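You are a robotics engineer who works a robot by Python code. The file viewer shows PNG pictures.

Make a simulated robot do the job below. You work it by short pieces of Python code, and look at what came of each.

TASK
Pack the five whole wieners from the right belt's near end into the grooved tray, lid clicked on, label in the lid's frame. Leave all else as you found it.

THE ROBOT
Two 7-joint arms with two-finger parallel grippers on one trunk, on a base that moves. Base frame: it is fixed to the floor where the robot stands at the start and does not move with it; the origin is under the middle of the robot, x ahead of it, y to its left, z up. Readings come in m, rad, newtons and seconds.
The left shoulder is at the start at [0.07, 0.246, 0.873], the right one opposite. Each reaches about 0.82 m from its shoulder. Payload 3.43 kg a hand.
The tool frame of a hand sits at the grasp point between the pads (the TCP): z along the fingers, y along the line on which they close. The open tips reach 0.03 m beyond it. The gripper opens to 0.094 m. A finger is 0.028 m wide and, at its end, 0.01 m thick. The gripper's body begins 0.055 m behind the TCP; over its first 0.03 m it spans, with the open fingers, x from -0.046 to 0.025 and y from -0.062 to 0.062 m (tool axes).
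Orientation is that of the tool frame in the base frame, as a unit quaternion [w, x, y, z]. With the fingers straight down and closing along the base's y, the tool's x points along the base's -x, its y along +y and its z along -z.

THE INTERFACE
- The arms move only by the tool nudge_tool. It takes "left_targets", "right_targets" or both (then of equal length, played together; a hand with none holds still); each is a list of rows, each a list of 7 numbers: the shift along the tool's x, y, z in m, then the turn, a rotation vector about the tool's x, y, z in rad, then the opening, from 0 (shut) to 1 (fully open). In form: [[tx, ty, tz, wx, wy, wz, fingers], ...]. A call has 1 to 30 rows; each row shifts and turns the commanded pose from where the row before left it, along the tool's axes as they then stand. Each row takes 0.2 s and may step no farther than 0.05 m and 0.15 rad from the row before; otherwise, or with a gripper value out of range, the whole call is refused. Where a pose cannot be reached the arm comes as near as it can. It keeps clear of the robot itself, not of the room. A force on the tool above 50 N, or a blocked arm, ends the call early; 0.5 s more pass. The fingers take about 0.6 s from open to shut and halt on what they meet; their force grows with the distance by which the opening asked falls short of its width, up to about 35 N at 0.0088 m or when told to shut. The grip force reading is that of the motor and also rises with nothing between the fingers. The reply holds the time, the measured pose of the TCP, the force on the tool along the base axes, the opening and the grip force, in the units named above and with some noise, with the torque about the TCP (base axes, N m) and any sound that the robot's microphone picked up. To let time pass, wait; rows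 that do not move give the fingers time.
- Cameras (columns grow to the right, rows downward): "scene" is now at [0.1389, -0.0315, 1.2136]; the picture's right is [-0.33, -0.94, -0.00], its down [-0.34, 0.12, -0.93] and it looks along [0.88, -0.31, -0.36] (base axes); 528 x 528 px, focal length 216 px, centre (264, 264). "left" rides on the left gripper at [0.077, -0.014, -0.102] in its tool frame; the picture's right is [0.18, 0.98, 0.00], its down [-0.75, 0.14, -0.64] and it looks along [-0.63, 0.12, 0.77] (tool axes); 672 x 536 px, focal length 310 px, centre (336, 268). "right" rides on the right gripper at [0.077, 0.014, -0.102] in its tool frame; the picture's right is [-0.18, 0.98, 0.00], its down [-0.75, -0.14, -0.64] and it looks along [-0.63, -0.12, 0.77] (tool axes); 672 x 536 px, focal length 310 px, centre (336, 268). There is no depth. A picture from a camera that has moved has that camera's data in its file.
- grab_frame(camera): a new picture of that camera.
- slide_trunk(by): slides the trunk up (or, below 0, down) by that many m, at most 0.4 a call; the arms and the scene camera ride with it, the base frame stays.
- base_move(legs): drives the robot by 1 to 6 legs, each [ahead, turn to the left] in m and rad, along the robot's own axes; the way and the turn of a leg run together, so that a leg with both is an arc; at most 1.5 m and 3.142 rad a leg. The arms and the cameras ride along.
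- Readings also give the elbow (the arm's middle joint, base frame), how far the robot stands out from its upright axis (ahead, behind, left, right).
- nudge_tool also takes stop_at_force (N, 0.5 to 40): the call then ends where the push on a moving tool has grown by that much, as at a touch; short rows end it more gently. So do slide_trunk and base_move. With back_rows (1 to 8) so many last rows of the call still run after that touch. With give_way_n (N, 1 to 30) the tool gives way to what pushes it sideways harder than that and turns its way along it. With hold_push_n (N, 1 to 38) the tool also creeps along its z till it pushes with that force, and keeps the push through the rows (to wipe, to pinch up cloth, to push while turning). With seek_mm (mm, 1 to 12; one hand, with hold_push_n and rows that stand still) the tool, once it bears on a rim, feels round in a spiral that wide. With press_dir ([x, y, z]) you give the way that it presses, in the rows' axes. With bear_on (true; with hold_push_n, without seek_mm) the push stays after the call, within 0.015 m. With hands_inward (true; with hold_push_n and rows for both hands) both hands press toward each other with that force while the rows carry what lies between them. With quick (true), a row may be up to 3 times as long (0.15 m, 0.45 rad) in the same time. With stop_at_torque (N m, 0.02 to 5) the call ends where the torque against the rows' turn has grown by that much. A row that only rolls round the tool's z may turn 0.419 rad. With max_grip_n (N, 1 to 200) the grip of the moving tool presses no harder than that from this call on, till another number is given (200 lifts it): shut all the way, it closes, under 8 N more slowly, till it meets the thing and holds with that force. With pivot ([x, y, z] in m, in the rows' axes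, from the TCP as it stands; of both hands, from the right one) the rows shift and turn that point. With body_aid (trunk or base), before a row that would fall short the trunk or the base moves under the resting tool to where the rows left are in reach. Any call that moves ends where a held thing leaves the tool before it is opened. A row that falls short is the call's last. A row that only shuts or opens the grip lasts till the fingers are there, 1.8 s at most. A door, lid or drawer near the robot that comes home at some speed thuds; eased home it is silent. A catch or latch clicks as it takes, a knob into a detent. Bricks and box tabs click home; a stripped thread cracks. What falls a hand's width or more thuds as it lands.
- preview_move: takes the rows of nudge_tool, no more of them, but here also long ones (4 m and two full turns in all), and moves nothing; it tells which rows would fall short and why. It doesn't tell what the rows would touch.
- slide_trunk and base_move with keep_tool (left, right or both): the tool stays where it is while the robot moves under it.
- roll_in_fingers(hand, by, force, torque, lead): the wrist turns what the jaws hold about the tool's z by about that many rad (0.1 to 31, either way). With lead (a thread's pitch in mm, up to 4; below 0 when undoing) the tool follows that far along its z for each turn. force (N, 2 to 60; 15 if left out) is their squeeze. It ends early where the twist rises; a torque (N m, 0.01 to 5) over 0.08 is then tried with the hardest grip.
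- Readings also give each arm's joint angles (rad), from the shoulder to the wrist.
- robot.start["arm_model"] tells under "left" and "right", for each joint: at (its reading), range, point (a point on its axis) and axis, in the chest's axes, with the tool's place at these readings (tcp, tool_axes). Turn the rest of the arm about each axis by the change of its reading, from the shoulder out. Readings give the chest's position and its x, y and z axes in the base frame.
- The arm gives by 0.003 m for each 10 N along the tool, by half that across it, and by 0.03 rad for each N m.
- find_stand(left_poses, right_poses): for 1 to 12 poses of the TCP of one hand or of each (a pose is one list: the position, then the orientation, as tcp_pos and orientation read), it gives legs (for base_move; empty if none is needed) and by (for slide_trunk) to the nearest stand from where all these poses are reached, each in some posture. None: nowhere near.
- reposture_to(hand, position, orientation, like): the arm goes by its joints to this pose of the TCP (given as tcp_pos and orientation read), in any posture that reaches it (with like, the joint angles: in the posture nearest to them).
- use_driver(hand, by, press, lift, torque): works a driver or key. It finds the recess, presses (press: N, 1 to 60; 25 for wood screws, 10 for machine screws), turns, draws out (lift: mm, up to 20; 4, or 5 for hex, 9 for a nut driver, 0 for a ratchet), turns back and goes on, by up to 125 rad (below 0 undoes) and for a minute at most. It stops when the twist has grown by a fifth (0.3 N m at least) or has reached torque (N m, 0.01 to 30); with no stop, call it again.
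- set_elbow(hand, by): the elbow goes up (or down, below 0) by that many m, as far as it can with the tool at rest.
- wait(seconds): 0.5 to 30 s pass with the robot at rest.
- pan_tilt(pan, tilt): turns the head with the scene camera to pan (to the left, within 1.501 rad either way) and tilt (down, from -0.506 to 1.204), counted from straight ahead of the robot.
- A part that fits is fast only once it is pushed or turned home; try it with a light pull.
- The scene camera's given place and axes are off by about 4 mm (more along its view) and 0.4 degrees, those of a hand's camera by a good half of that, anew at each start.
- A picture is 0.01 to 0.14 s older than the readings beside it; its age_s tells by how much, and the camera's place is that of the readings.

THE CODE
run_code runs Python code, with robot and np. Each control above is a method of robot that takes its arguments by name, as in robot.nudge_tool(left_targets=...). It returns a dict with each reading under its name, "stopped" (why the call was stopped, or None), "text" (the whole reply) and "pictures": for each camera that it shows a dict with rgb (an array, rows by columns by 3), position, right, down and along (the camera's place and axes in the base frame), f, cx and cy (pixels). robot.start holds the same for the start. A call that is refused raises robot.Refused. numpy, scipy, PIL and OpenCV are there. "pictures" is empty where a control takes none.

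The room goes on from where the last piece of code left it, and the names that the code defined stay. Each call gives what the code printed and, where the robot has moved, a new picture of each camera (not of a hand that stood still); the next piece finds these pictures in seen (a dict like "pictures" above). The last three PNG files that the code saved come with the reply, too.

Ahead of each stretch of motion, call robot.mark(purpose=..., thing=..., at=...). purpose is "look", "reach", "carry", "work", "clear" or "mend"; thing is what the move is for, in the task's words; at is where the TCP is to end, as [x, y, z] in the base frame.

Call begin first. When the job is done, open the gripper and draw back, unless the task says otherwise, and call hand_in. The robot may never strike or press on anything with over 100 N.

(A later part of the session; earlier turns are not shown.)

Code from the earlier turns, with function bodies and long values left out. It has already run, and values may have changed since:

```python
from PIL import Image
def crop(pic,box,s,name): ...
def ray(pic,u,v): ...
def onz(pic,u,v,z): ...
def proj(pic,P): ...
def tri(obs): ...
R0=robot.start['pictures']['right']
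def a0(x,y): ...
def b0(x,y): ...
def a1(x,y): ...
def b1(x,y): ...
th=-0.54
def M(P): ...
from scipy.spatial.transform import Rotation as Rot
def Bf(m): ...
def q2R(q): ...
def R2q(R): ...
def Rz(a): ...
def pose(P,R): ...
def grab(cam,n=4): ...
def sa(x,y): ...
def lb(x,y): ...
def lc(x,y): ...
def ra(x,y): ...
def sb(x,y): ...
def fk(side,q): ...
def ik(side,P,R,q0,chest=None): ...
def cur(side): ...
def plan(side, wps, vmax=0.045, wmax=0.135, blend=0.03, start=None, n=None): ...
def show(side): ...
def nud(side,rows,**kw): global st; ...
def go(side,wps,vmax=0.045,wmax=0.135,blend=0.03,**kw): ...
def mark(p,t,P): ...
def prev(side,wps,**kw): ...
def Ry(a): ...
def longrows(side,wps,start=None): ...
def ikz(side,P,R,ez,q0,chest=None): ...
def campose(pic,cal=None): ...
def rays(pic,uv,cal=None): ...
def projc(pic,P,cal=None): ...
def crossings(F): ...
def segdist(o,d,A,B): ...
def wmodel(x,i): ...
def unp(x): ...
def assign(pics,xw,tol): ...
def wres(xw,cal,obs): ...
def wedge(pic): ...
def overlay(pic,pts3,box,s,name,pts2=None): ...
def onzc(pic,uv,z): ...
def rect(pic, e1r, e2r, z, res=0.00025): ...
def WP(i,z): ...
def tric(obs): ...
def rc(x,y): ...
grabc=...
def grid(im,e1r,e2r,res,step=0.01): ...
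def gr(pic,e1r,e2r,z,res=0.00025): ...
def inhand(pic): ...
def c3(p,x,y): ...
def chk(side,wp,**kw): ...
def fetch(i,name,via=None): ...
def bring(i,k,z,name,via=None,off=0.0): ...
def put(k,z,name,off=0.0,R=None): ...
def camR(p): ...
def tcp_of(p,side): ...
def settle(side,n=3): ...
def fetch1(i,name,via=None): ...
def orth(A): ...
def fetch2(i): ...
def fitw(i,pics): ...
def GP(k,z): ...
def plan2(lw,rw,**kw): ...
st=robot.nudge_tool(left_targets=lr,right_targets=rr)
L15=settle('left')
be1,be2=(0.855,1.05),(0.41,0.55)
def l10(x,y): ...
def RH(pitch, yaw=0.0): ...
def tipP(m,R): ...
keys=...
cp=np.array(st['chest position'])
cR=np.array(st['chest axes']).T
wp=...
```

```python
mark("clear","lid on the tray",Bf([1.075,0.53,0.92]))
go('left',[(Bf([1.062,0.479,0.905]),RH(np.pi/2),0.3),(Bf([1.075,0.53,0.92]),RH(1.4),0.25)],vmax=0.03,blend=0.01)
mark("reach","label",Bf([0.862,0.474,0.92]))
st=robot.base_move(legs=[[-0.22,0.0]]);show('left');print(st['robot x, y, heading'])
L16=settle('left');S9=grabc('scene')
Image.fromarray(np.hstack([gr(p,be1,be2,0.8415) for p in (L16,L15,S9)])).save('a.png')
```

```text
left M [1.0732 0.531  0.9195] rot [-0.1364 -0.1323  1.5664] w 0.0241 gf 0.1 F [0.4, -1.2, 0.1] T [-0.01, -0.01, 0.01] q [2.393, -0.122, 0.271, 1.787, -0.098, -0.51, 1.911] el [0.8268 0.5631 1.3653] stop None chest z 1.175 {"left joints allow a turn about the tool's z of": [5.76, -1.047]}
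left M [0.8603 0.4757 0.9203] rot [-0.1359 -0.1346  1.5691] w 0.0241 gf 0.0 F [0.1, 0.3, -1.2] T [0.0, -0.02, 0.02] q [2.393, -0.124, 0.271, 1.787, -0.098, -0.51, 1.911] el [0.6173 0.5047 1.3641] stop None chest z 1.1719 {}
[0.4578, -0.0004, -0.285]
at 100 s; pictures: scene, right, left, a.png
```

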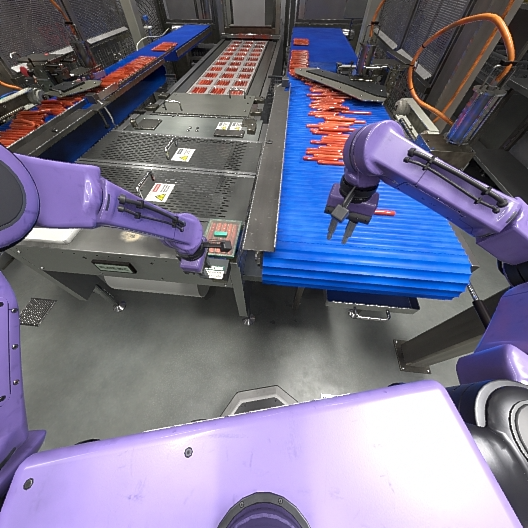

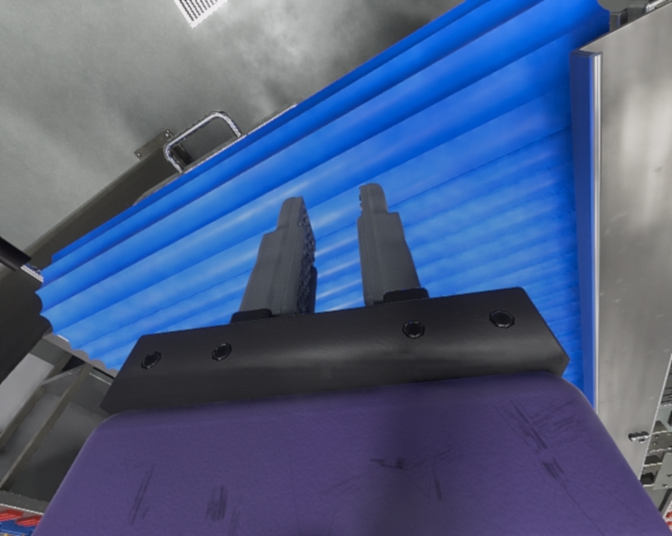

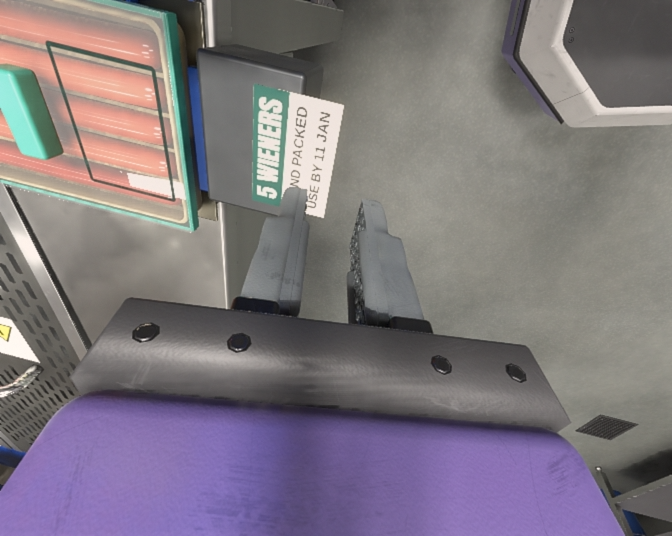

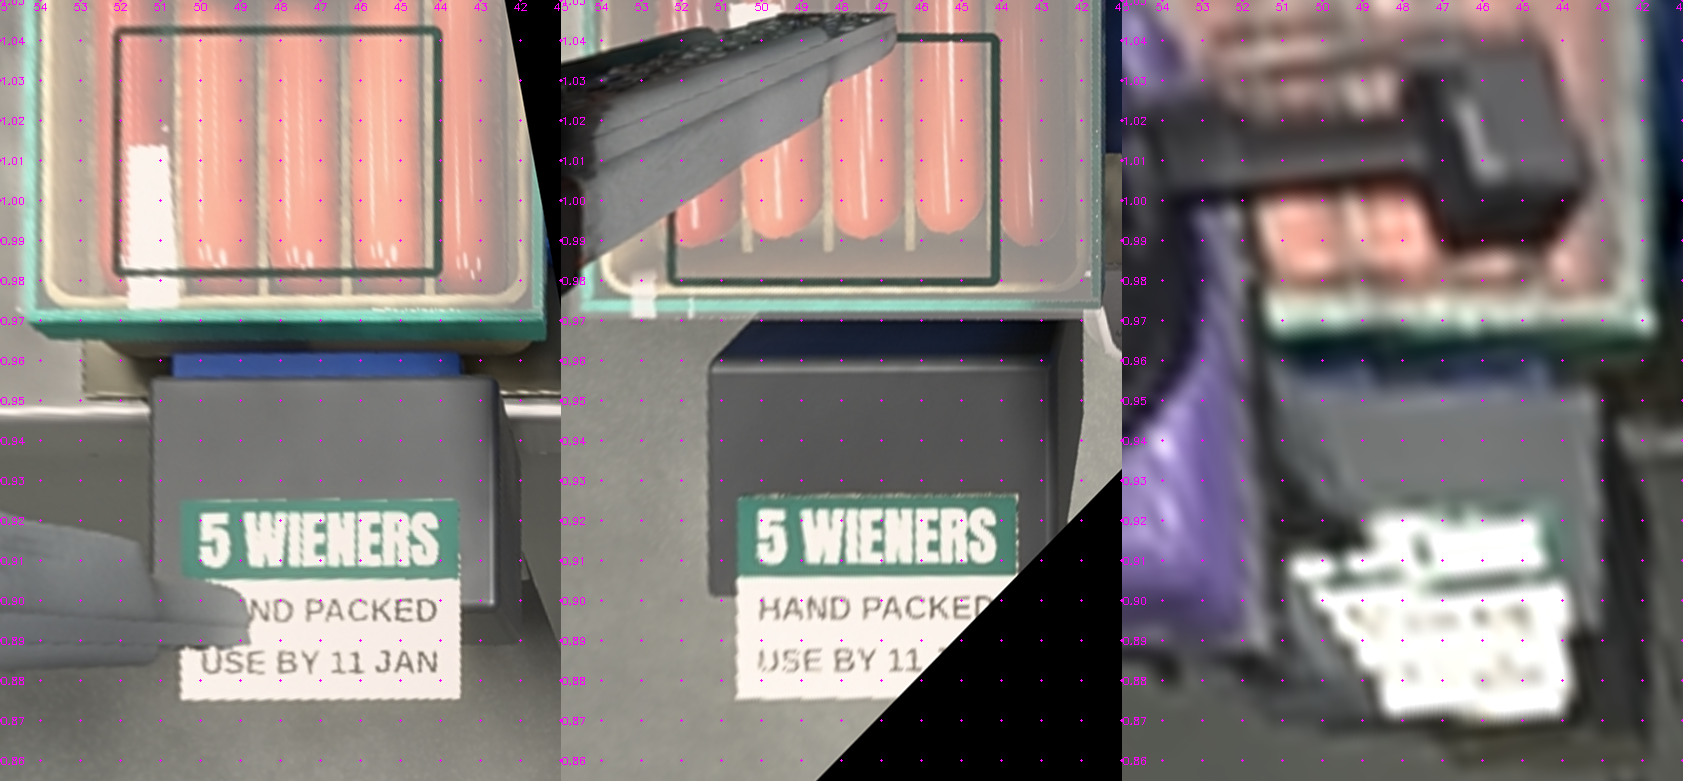

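```python
yl=0.005
wp=[(tipP([0.872,0.474,0.88],RH(1.0,yl)),RH(1.0,yl),0.25),(tipP([0.862,0.47,0.86],RH(.3,yl)),RH(.3,yl),0.22),(tipP([0.860,0.470,0.841],RH(0,yl)),RH(0,yl),0.2)]
rows=chk('left',wp,blend=0.02)
mark("reach","label",tipP([0.884,0.470,0.841],RH(0,yl)))
nud('left',rows)
L17=settle('left');S10=grabc('scene');P,R=L17['tcp'];print(M(P+R[:,2]*.03),Rot.from_matrix(RH(0,yl).T@R).as_rotvec())
def rectpts(c,a,b,z,n=8):
    C=[(c[0]-a,c[1]-b),(c[0]-a,c[1]+b),(c[0]+a,c[1]+b),(c[0]+a,c[1]-b)]
    return np.array([Bf([*p,z]) for i in range(4) for p in np.linspace(C[i],C[(i+1)%4],n,endpoint=False)])
overlay(L17,rectpts((0.9003,0.470),0.025,0.035,0.841,1),(230,40,430,260),5,'a.png')
```

```text
left M [0.8292 0.4711 0.8398] rot [-1.2063 -1.2039  1.2128] w 0.0182 gf 0.1 F [0.7, 0.2, -0.8] T [0.0, -0.01, -0.02] q [1.672, -0.23, 0.103, 1.901, -0.833, 2.253, 0.677] el [0.6863 0.4973 1.1728] stop None chest z 1.1728 {"left joints allow a turn about the tool's z of": [3.84, -2.793]}
[0.8596 0.4704 0.8392] [-0.006   0.0043 -0.0012]
at 104 s; pictures: scene, left, a.png
```

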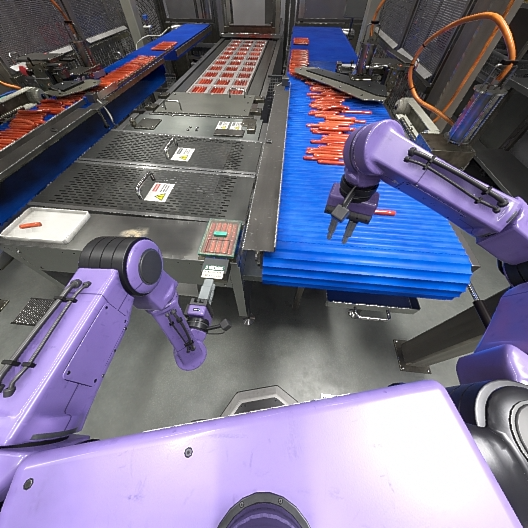

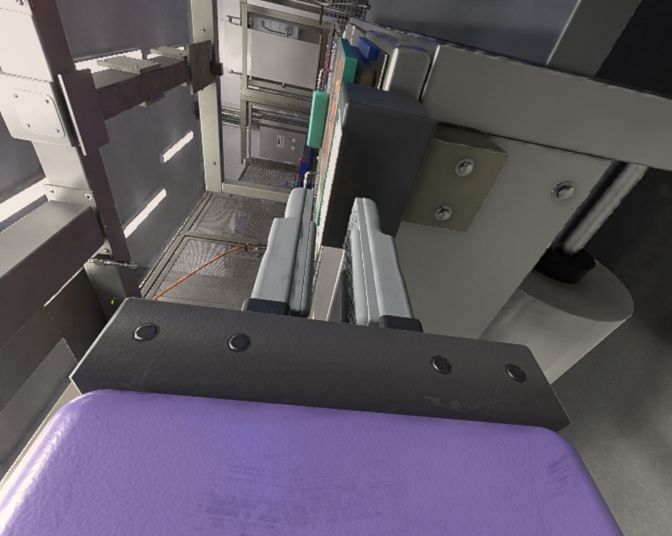

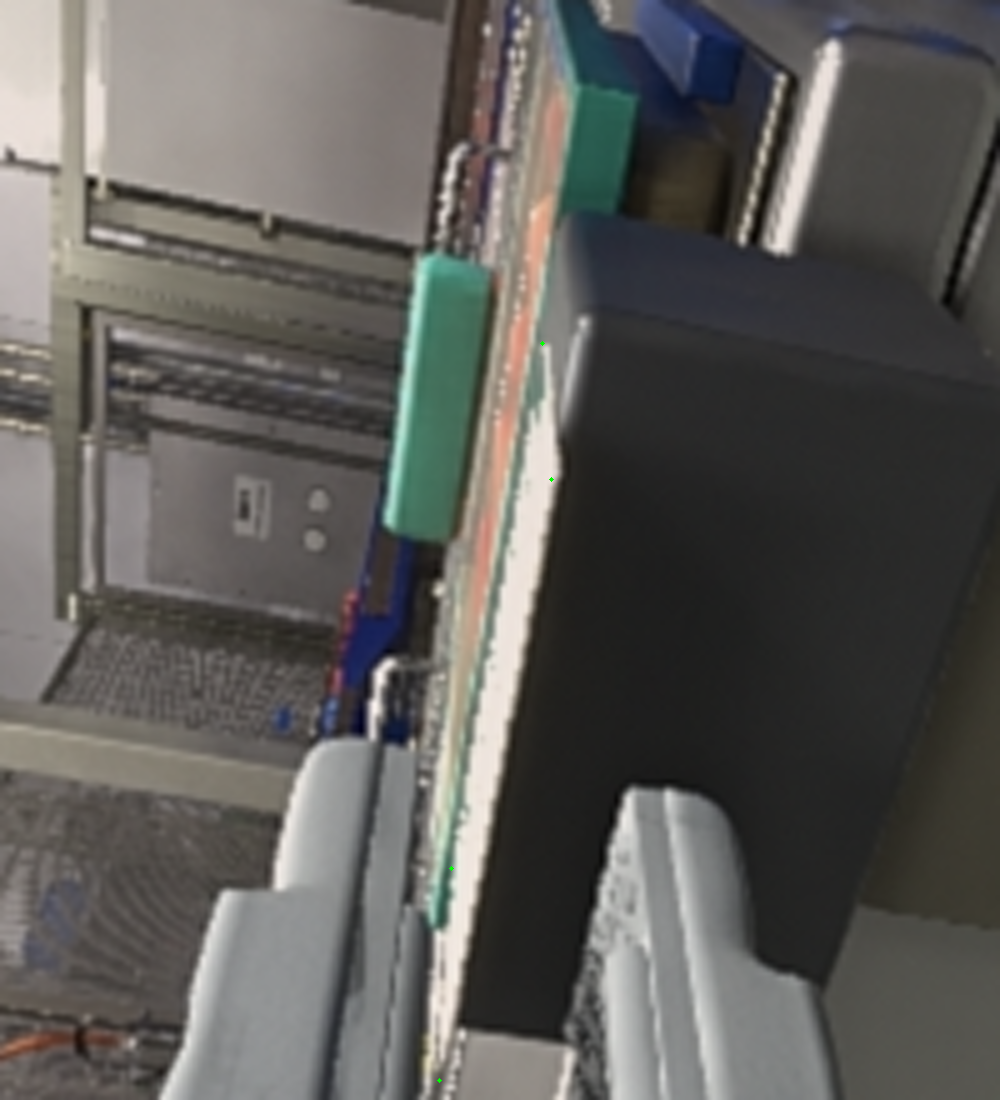

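```python
go('left',[(tipP([0.8845,0.470,0.8406],RH(0,yl)),RH(0,yl),0.2)],vmax=0.012,blend=0)
L18=settle('left');P,R=L18['tcp'];print(M(P+R[:,2]*.03),Rot.from_matrix(RH(0,yl).T@R).as_rotvec())
overlay(L18,[P+R@np.array([x,0,z]) for x in (-.035,0.014,0.035) for z in (0.021,0.071)],(260,60,420,300),5,'a.png')
```

```text
left M [0.8547 0.4699 0.8399] rot [-1.2056 -1.2181  1.2151] w 0.0182 gf 0.2 F [0.4, -0.5, 0.7] T [-0.01, -0.04, 0.04] q [1.656, -0.133, 0.173, 1.826, -0.845, 2.138, 0.654] el [0.6857 0.5248 1.1695] stop None chest z 1.1751 {"left joints allow a turn about the tool's z of": [3.84, -2.793]}
[0.8849 0.47   0.8409] [ 0.002  -0.0041  0.0001]
at 105 s; pictures: scene, left, a.png
```

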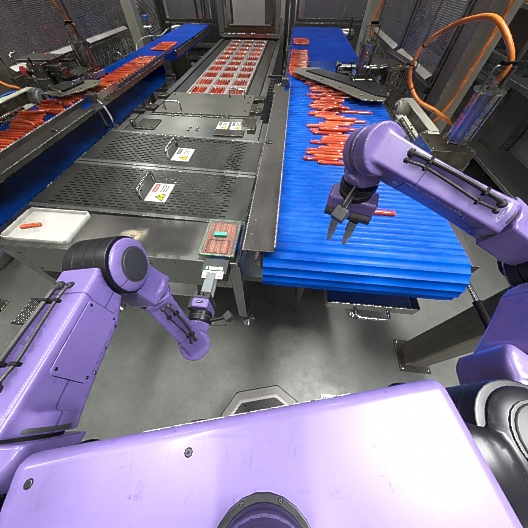

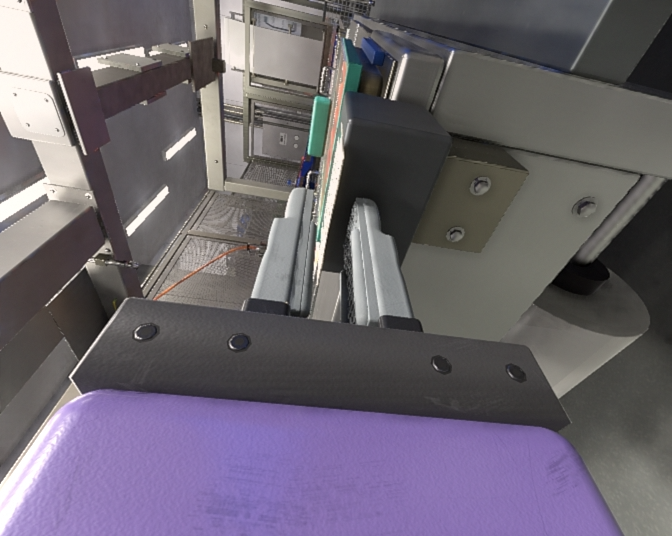

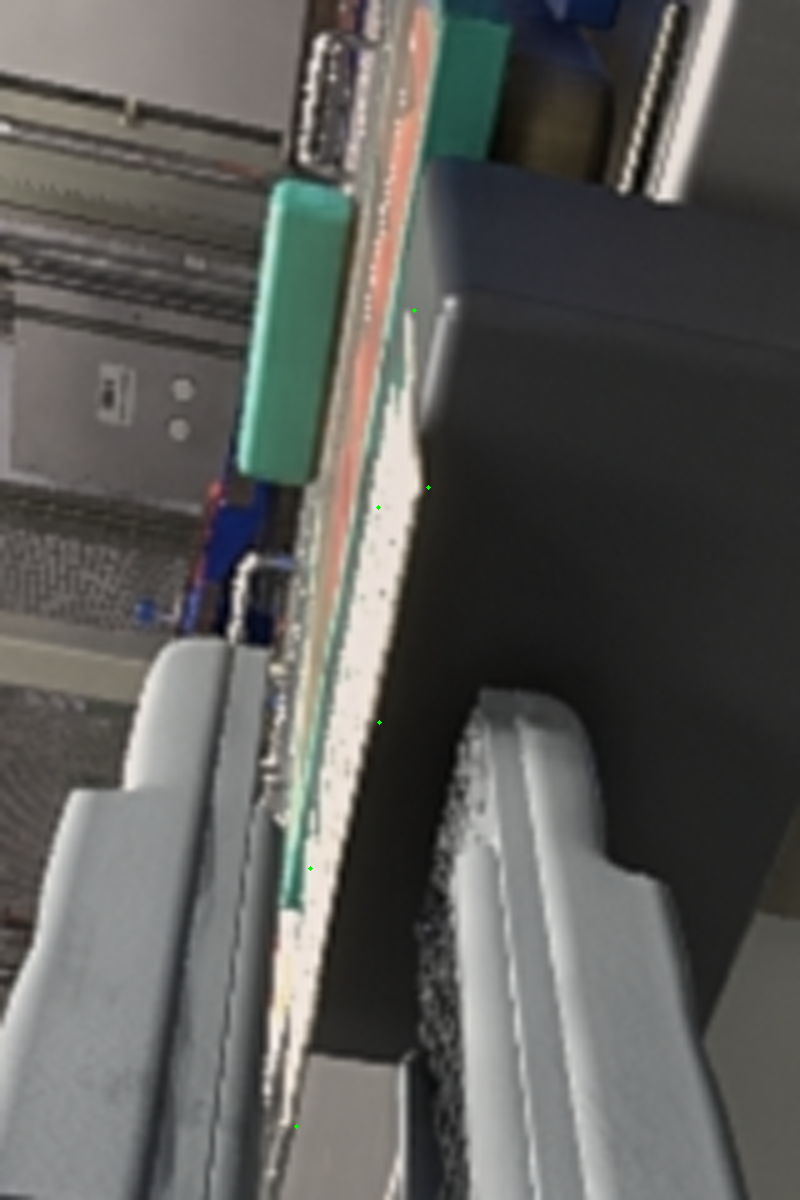

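```python
nud('left',[[0,-0.0005,0,0,0,0,0.1],[0,0,0,0,0,0,0.0]],max_grip_n=15)
L19=settle('left')
mark("carry","label into the lid's frame",tipP([0.998,0.4806,0.858],RH(0.4)))
nud('left',[[0,-0.002,0,0,0,0,0],[0,-0.004,0,0,0,0,0],[0,-0.006,0,0,0,0,0],[0,-0.008,0,0,0,0,0]],stop_at_force=15)
L20=settle('left');P,R=L20['tcp'];print(M(P+R[:,2]*.03))
overlay(L20,[P+R@np.array([x,0,z]) for x in (-.035,0.014,0.035) for z in (0.021,0.071)],(260,60,420,300),5,'a.png')
S11=grabc('scene');crop(S11,(170,210,260,310),9,'b.png')
```

```text
left M [0.8567 0.469  0.8409] rot [-1.2056 -1.2181  1.2151] w 0.0001 gf 28.9 F [-0.6, 0.7, 0.3] T [-0.04, 0.02, -0.07] q [1.658, -0.133, 0.175, 1.826, -0.841, 2.135, 0.654] el [0.6859 0.5225 1.1703] stop None chest z 1.1751 {"left joints allow a turn about the tool's z of": [3.84, -2.793]}
left M [0.8567 0.469  0.8414] rot [-1.1994 -1.208   1.2229] w 0.0004 gf 30.2 F [-2.1, 0.7, -3.2] T [0.04, 0.11, 0.03] q [1.669, -0.127, 0.18, 1.84, -0.834, 2.119, 0.658] el [0.6823 0.5269 1.1739] stop stopped in row 3 (left hand): the force on the tool changed by as much as was asked; the commanded pose now lies on the row's line, as far along as the tool got chest z 1.1739 {"left joints allow a turn about the tool's z of": [3.84, -2.793], 'stopped in row 3 (left hand)': "the force on the tool changed by as much as was asked; the commanded pose now lies on the row's line, as far along as the tool got"}
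[0.8867 0.4703 0.8415]
at 107 s; pictures: scene, left, a.png, b.png
```

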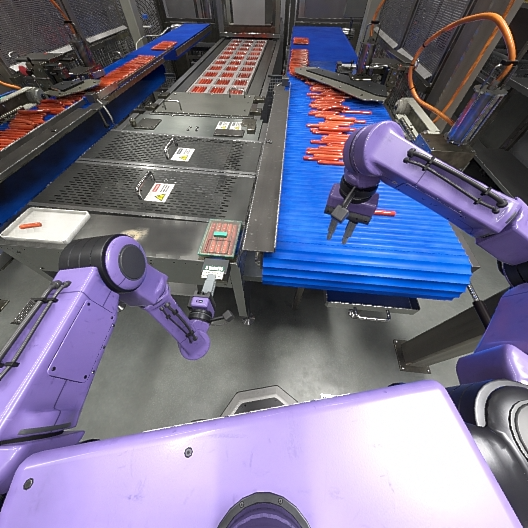

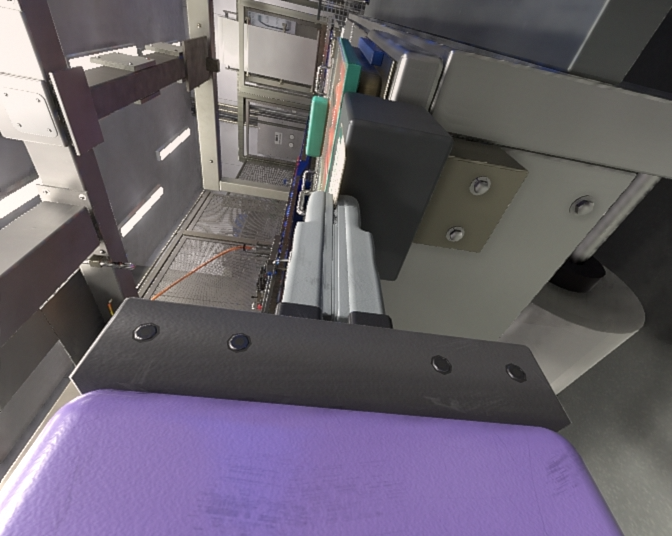

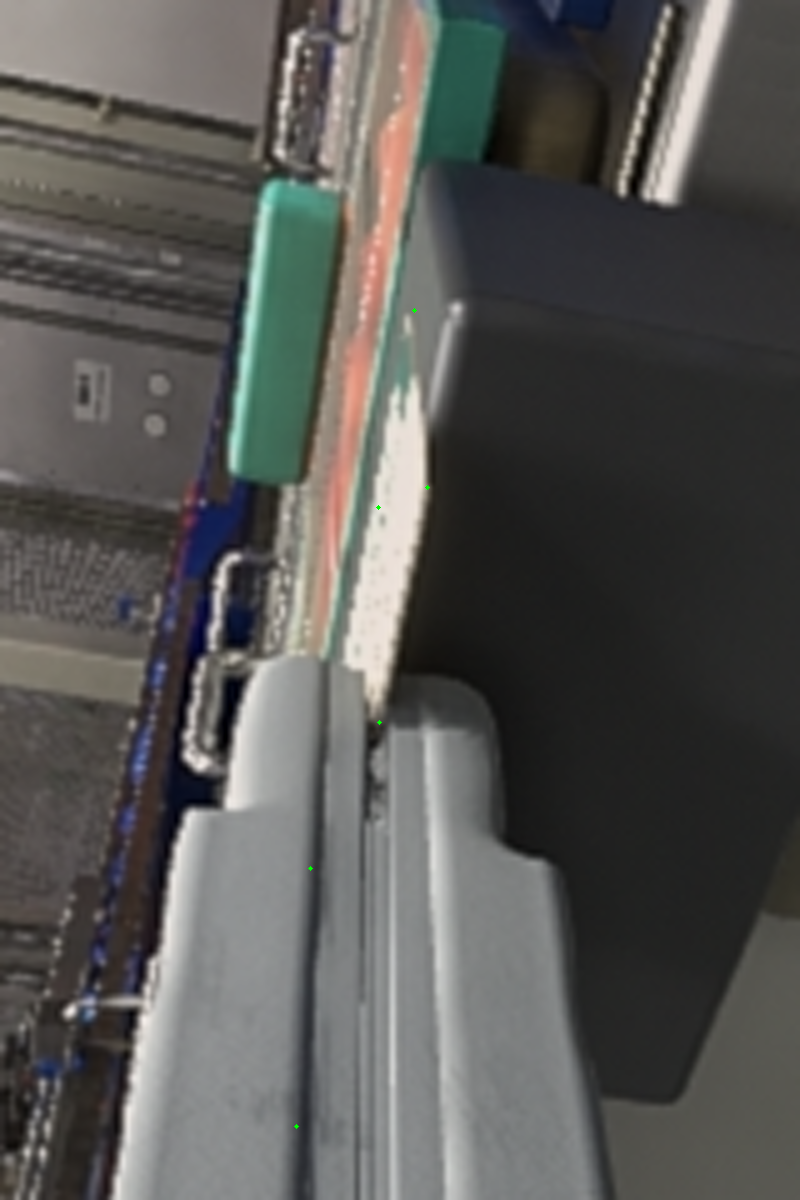

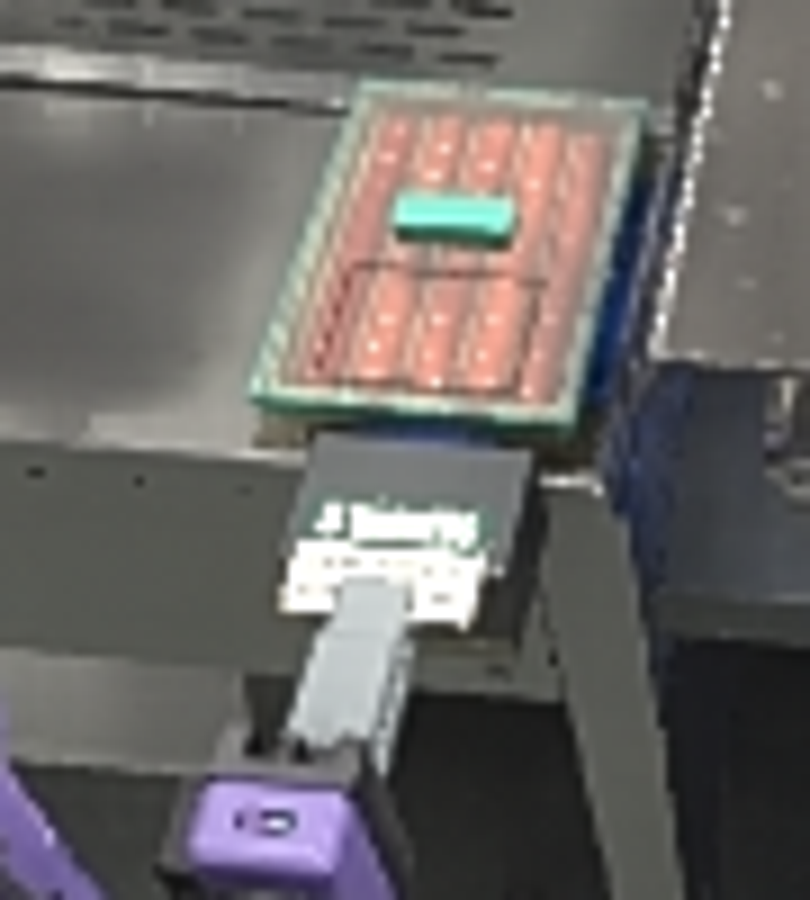

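```python
mark("work","label, drawn out of its dispenser",tipP([0.855,0.470,0.841],RH(0,yl)))
nud('left',[[0,0.0008,-0.001,0,0,0,0],[0,0,-0.002,0,0,0,0],[0,0,-0.002,0,0,0,0],[0,0,-0.003,0,0,0,0],[0,0,-0.004,0,0,0,0]],stop_at_force=10)
L21=settle('left');P,R=L21['tcp'];print(M(P+R[:,2]*.03))
overlay(L21,[P+R@np.array([x,0,z]) for x in (-.035,0.014,0.035) for z in (0.021,0.071)],(260,60,420,300),5,'a.png')
S11=grabc('scene');crop(S11,(170,210,260,310),9,'b.png')
```

```text
left M [0.8566 0.4691 0.841 ] rot [-1.2055 -1.215   1.215 ] w 0.0004 gf 29.9 F [2.2, -1.4, 0.0] T [0.01, 0.11, -0.14] q [1.662, -0.133, 0.175, 1.831, -0.845, 2.138, 0.653] el [0.6867 0.5231 1.169 ] stop stopped in row 5 (left hand): the force on the tool changed by as much as was asked; the commanded pose now lies on the row's line, as far along as the tool got chest z 1.1738 {"left joints allow a turn about the tool's z of": [3.84, -2.793], 'stopped in row 5 (left hand)': "the force on the tool changed by as much as was asked; the commanded pose now lies on the row's line, as far along as the tool got"}
[0.8852 0.4702 0.8415]
at 109 s; pictures: scene, a.png, b.png
```

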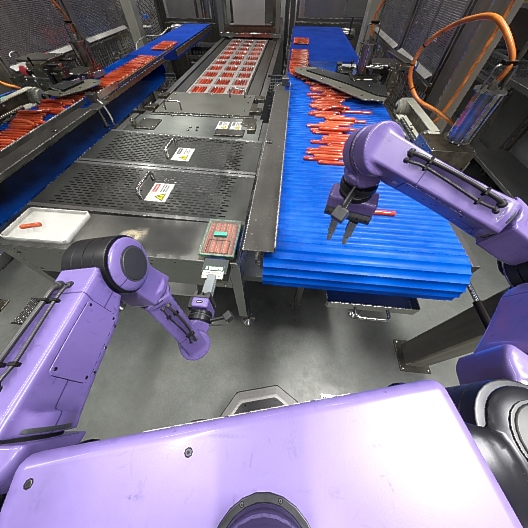

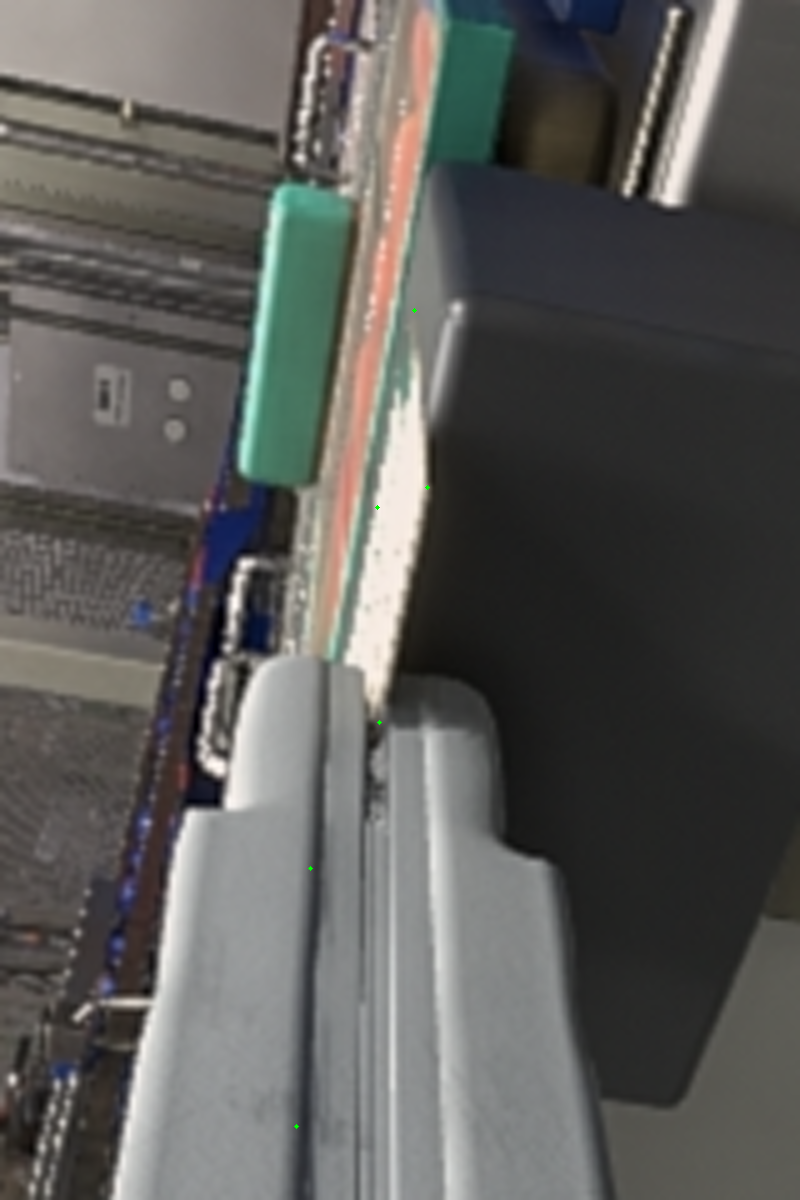

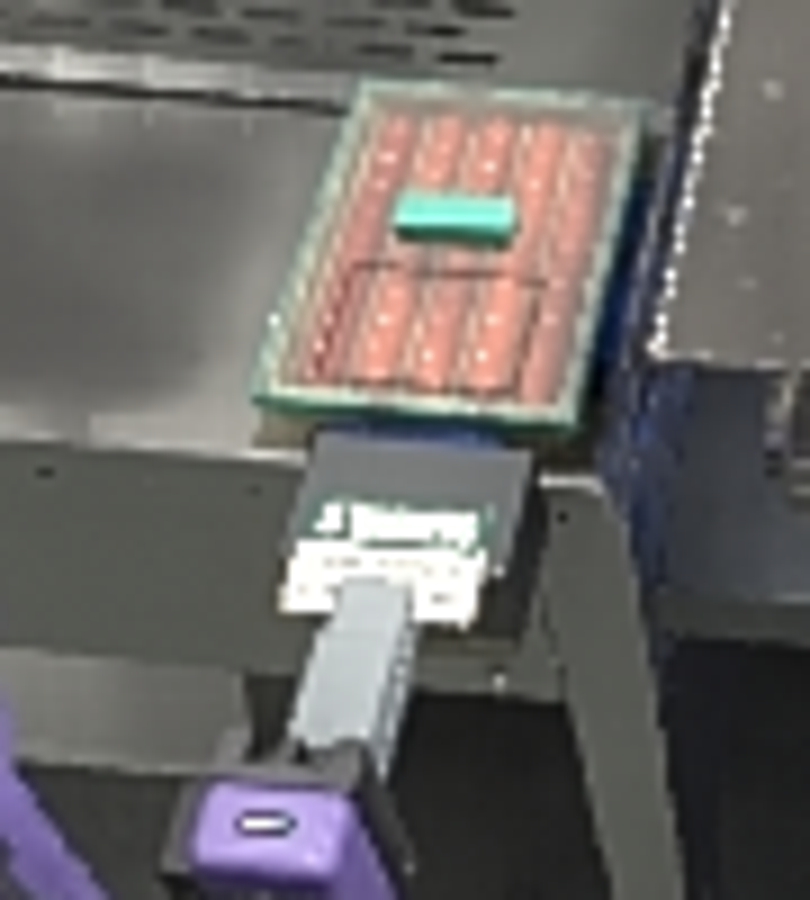

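```python
crop(L21,(300,20,620,300),4,'a.png')
Image.fromarray(R0['rgb']).crop((590,350,672,400)).rotate(180).resize((984,600),Image.BICUBIC).save('b.png')
crop(S11,(0,190,260,320),5,'c.png')
print(st['text'])
```

```text
t: 108.7
left_tcp_pos: [0.9759, -0.0381, 0.841]
left_orientation: [0.351, -0.351, 0.614, -0.614]
left_wrist_force: [2.2, -1.4, 0.0]
left_torque: [0.01, 0.11, -0.14]
left_gripper_width: 0.0004
left_grip_force: 29.9
left_joint angles: [1.662, -0.133, 0.175, 1.831, -0.845, 2.138, 0.653]
left_elbow: [0.8579, 0.0956, 1.169]
right_tcp_pos: [0.8329, -0.3666, 1.0783]
right_orientation: [-0.001, 0.405, 0.914, -0.001]
right_wrist_force: [-0.1, 0.5, 0.2]
right_torque: [0.0, 0.0, 0.0]
right_gripper_width: 0.0261
right_grip_force: 0.1
right_joint angles: [1.571, 1.056, 1.843, 1.941, -0.623, -2.307, 2.302]
right_elbow: [0.5537, -0.5303, 1.1832]
left joints allow a turn about the tool's z of: [3.84, -2.793]
trunk travel left (down, up): [-0.755, 0.085]
robot x, y, heading: [0.4578, -0.0004, -0.285]
stands out: [0.541, 0.272, 0.309, 0.557]
chest position: [0.4585, 0.0009, 1.1738]
chest axes: [[0.9614, -0.275, -0.0015], [0.275, 0.9614, 0.0003], [0.0014, -0.0007, 1.0]]
head pan, tilt: [-0.15, 0.951]
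stopped in row 5 (left hand): the force on the tool changed by as much as was asked; the commanded pose now lies on the row's line, as far along as the tool got
at 109 s; pictures: a.png, b.png, c.png
```

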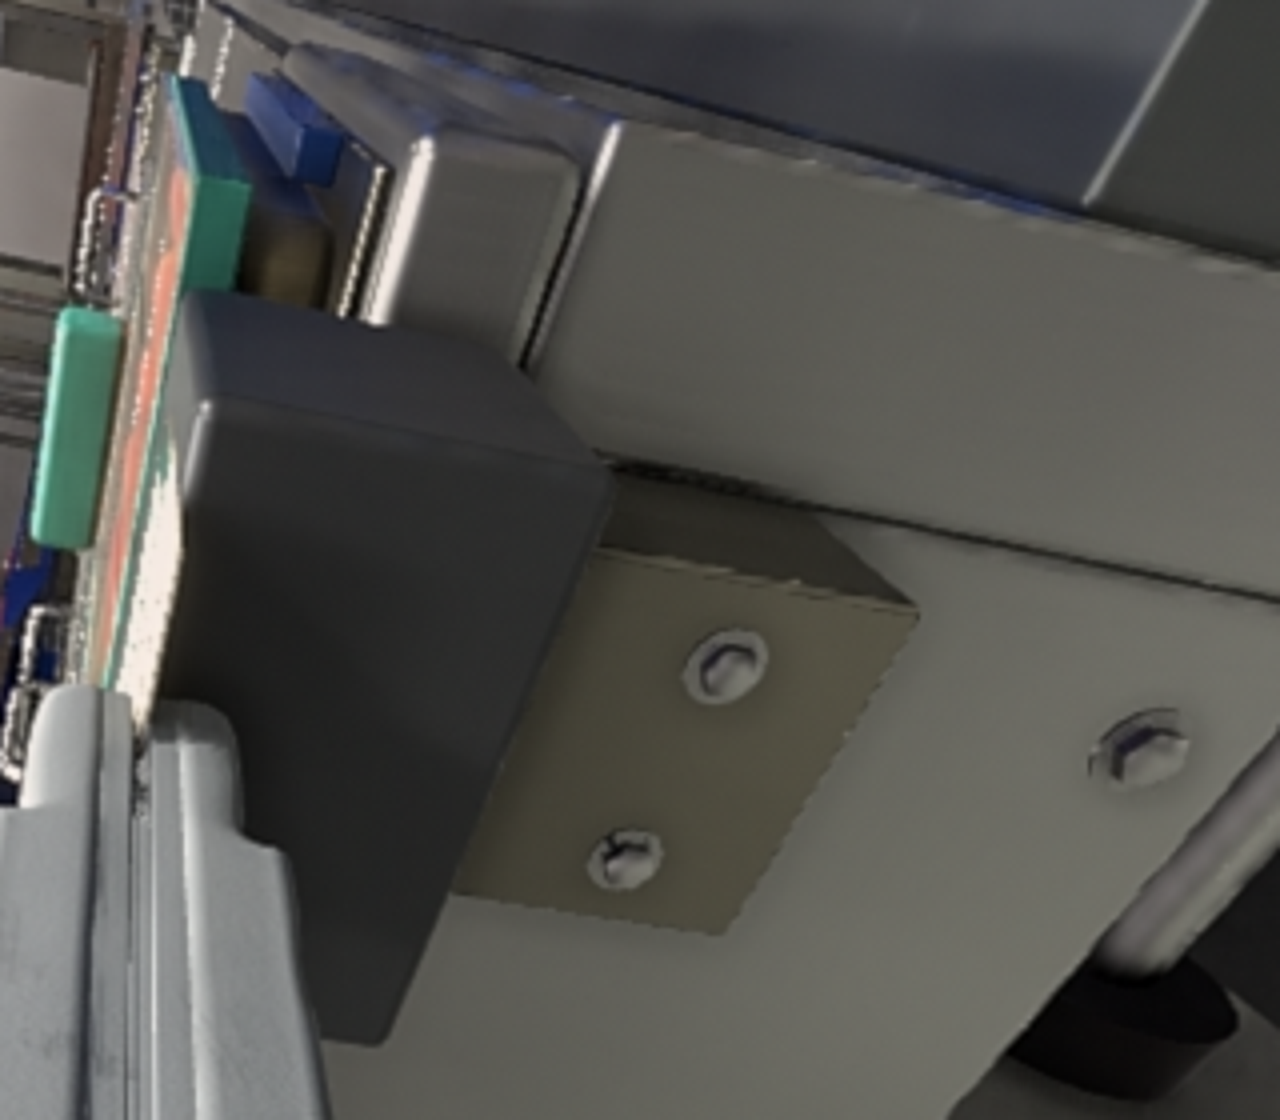

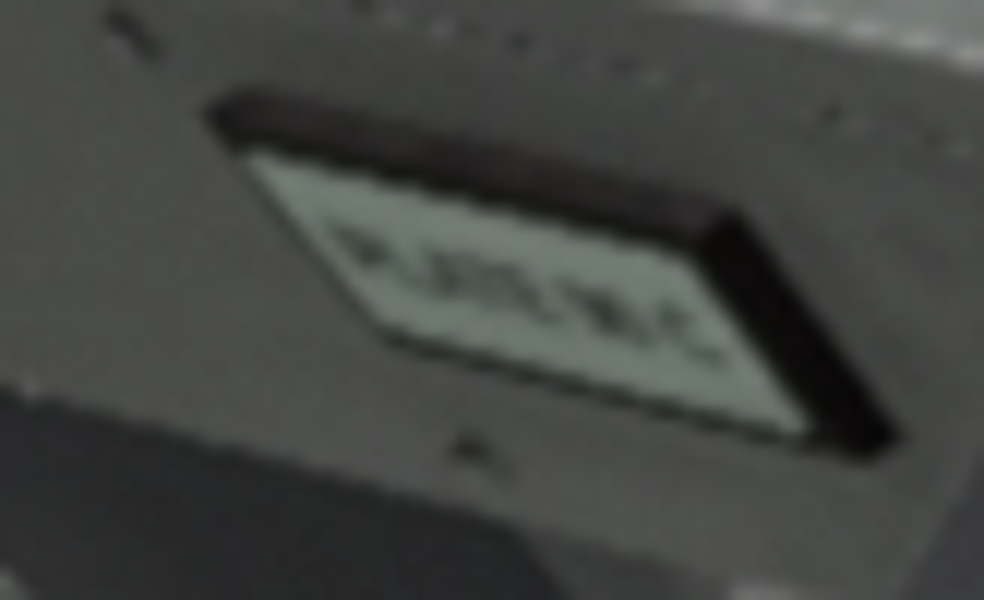

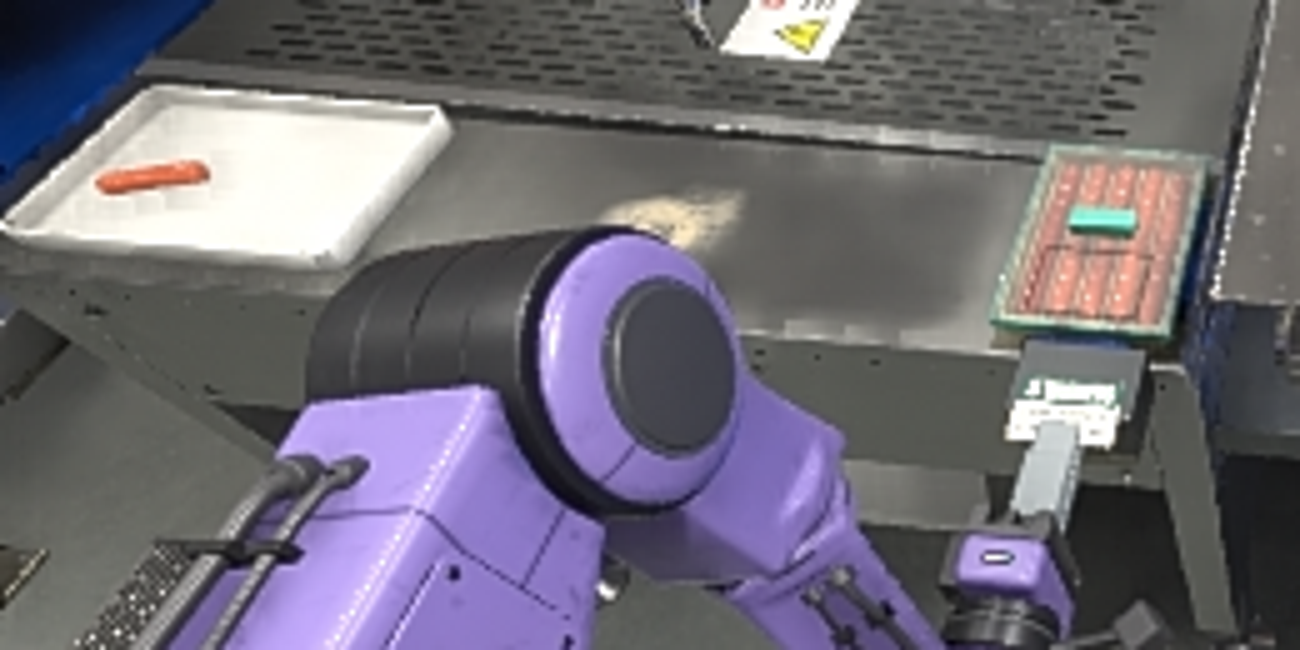

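```python
mark("work","label, peeled off its dispenser",tipP([0.88,0.470,0.85],RH(0.1,yl)))
nud('left',[[0,0,-0.0008,-0.018,0,0,0]]*4+[[0,0,0,0,0,0,0]]*4,pivot=[0,0,0.071])
L22=settle('left');P,R=L22['tcp'];print(M(P+R[:,2]*.03),Rot.from_matrix(RH(0,yl).T@R).as_rotvec())
overlay(L22,[P+R@np.array([x,0,z]) for x in (-.035,0.014,0.035) for z in (0.021,0.071)],(260,60,420,300),5,'a.png')
```

```text
left M [0.8554 0.4684 0.8446] rot [-1.1472 -1.1571  1.255 ] w 0.0004 gf 29.9 F [8.3, -5.2, -11.3] T [0.18, 0.37, 0.01] q [1.717, -0.089, 0.211, 1.895, -0.785, 2.016, 0.686] el [0.6839 0.534  1.1883] stop None chest z 1.1747 {'left_mean force': [8.41, -4.89, -11.83], 'right_mean force': [-0.05, 0.15, -0.06], "left joints allow a turn about the tool's z of": [0.873, -2.793]}
[0.8866 0.4696 0.8414] [-0.0816 -0.0047 -0.0017]
at 110 s; pictures: scene, left, a.png
```

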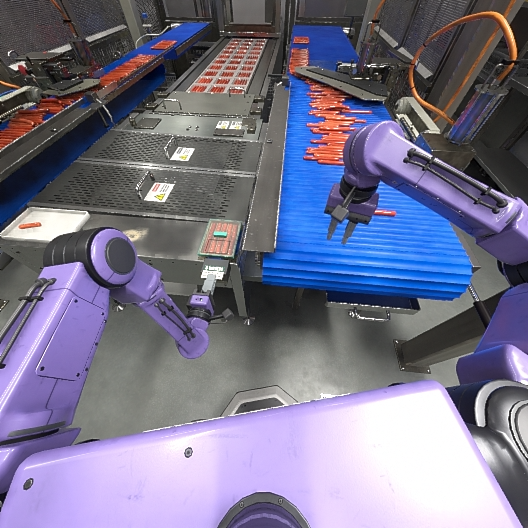

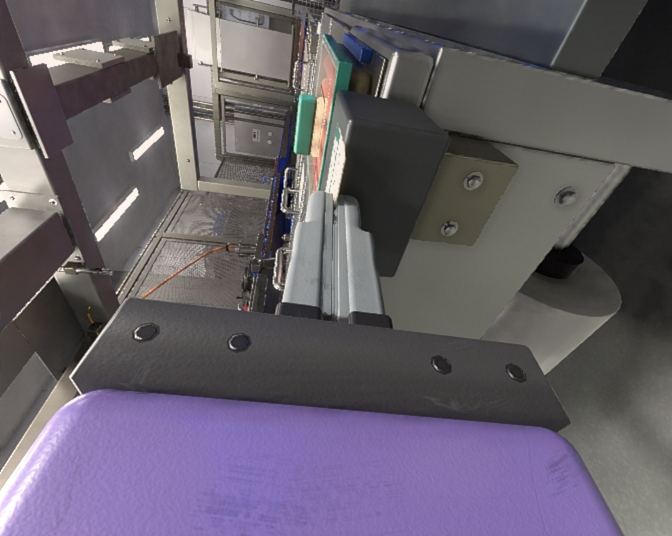

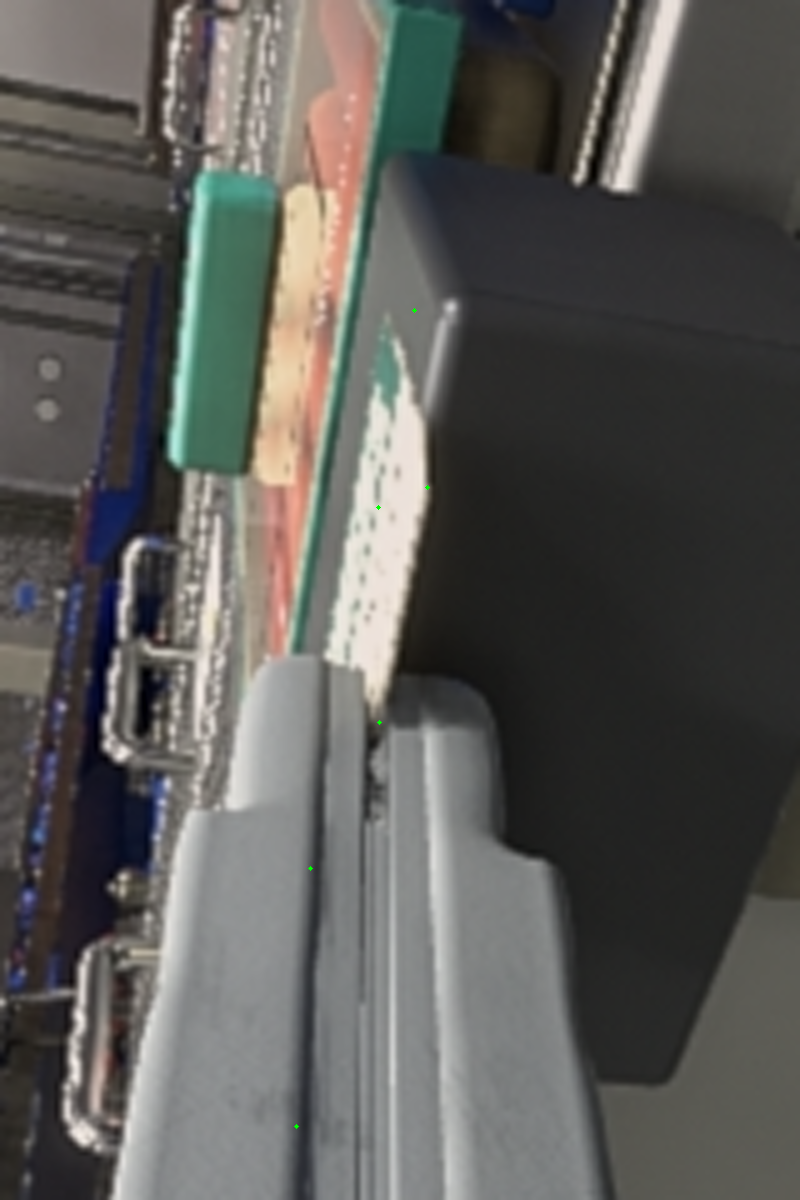

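```python
nud('left',[[0,0.0003,0.0004,-0.07,0,0,0]]*3+[[0,0,0,0,0,0,0]]*2,pivot=[0,0,0.036])
def lab_view(name='a.png'):
    p=settle('left');P,R=p['tcp'];print('tip',M(P+R[:,2]*.03),Rot.from_matrix(RH(0,yl).T@R).as_rotvec(),'Ftool',R.T@st['left_wrist_force'],'Ttool',R.T@st['left_torque'])
    overlay(p,[P+R@np.array([x,0,z]) for x in (-.035,0.014,0.035) for z in (0.021,0.071)],(240,60,420,260),6,name);return p
L23=lab_view()
```

```text
left M [0.8571 0.4687 0.8507] rot [-0.9925 -0.9995  1.3344] w 0.0004 gf 29.6 F [6.0, -3.2, -7.0] T [0.09, 0.23, -0.03] q [1.848, 0.024, 0.291, 2.009, -0.604, 1.667, 0.752] el [0.6768 0.5661 1.2251] stop None chest z 1.1741 {'left_mean force': [5.99, -3.85, -8.82], 'right_mean force': [0.02, -0.2, 0.09], "left joints allow a turn about the tool's z of": [1.047, -2.967]}
tip [0.8867 0.4696 0.8424] [-0.2842 -0.0038 -0.0027] Ftool [-0.2935  4.8133  8.4845] Ttool [-0.244   0.0392 -0.029 ]
at 111 s; pictures: scene, left, a.png
```

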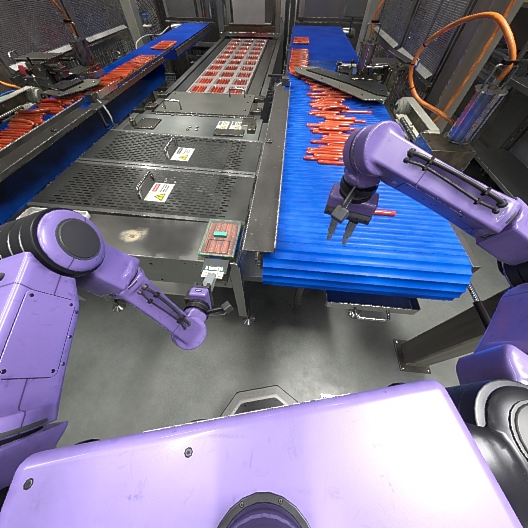

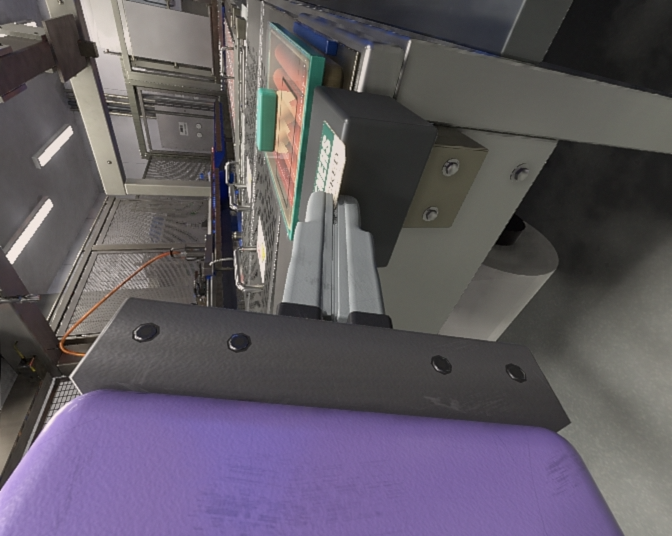

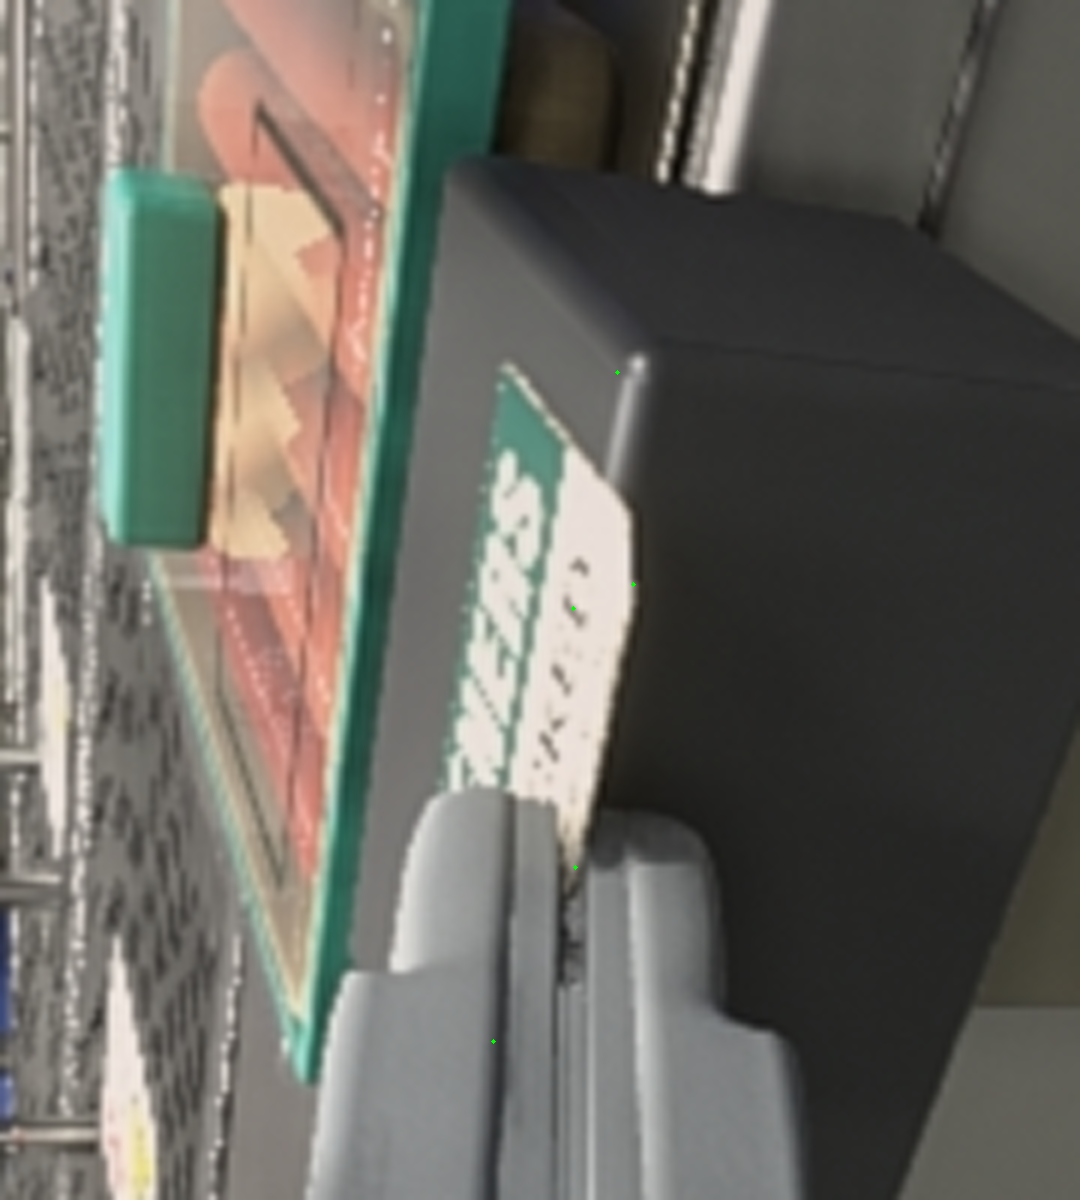

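```python
nud('left',[[0,0,0,-0.08,0,0,0]]*4+[[0,0,0,0,0,0,0]]*2,pivot=[0,0,0.036])
L24=lab_view()
```

```text
left M [0.8604 0.4689 0.8621] rot [-0.7551 -0.7595  1.4402] w 0.0004 gf 29.5 F [4.0, -4.8, -9.4] T [-0.03, 0.18, -0.12] q [2.026, 0.148, 0.384, 2.079, -0.222, 1.126, 0.766] el [0.6496 0.5913 1.2767] stop None chest z 1.174 {'left_mean force': [4.73, -5.33, -9.77], 'right_mean force': [0.21, 0.09, -0.22], "left joints allow a turn about the tool's z of": [1.047, -4.189]}
tip [0.8871 0.4688 0.8443] [-0.6007 -0.0047 -0.0007] Ftool [ 2.1239  4.4307 10.1616] Ttool [-0.14    0.1652 -0.0286]
at 113 s; pictures: scene, left, a.png
```

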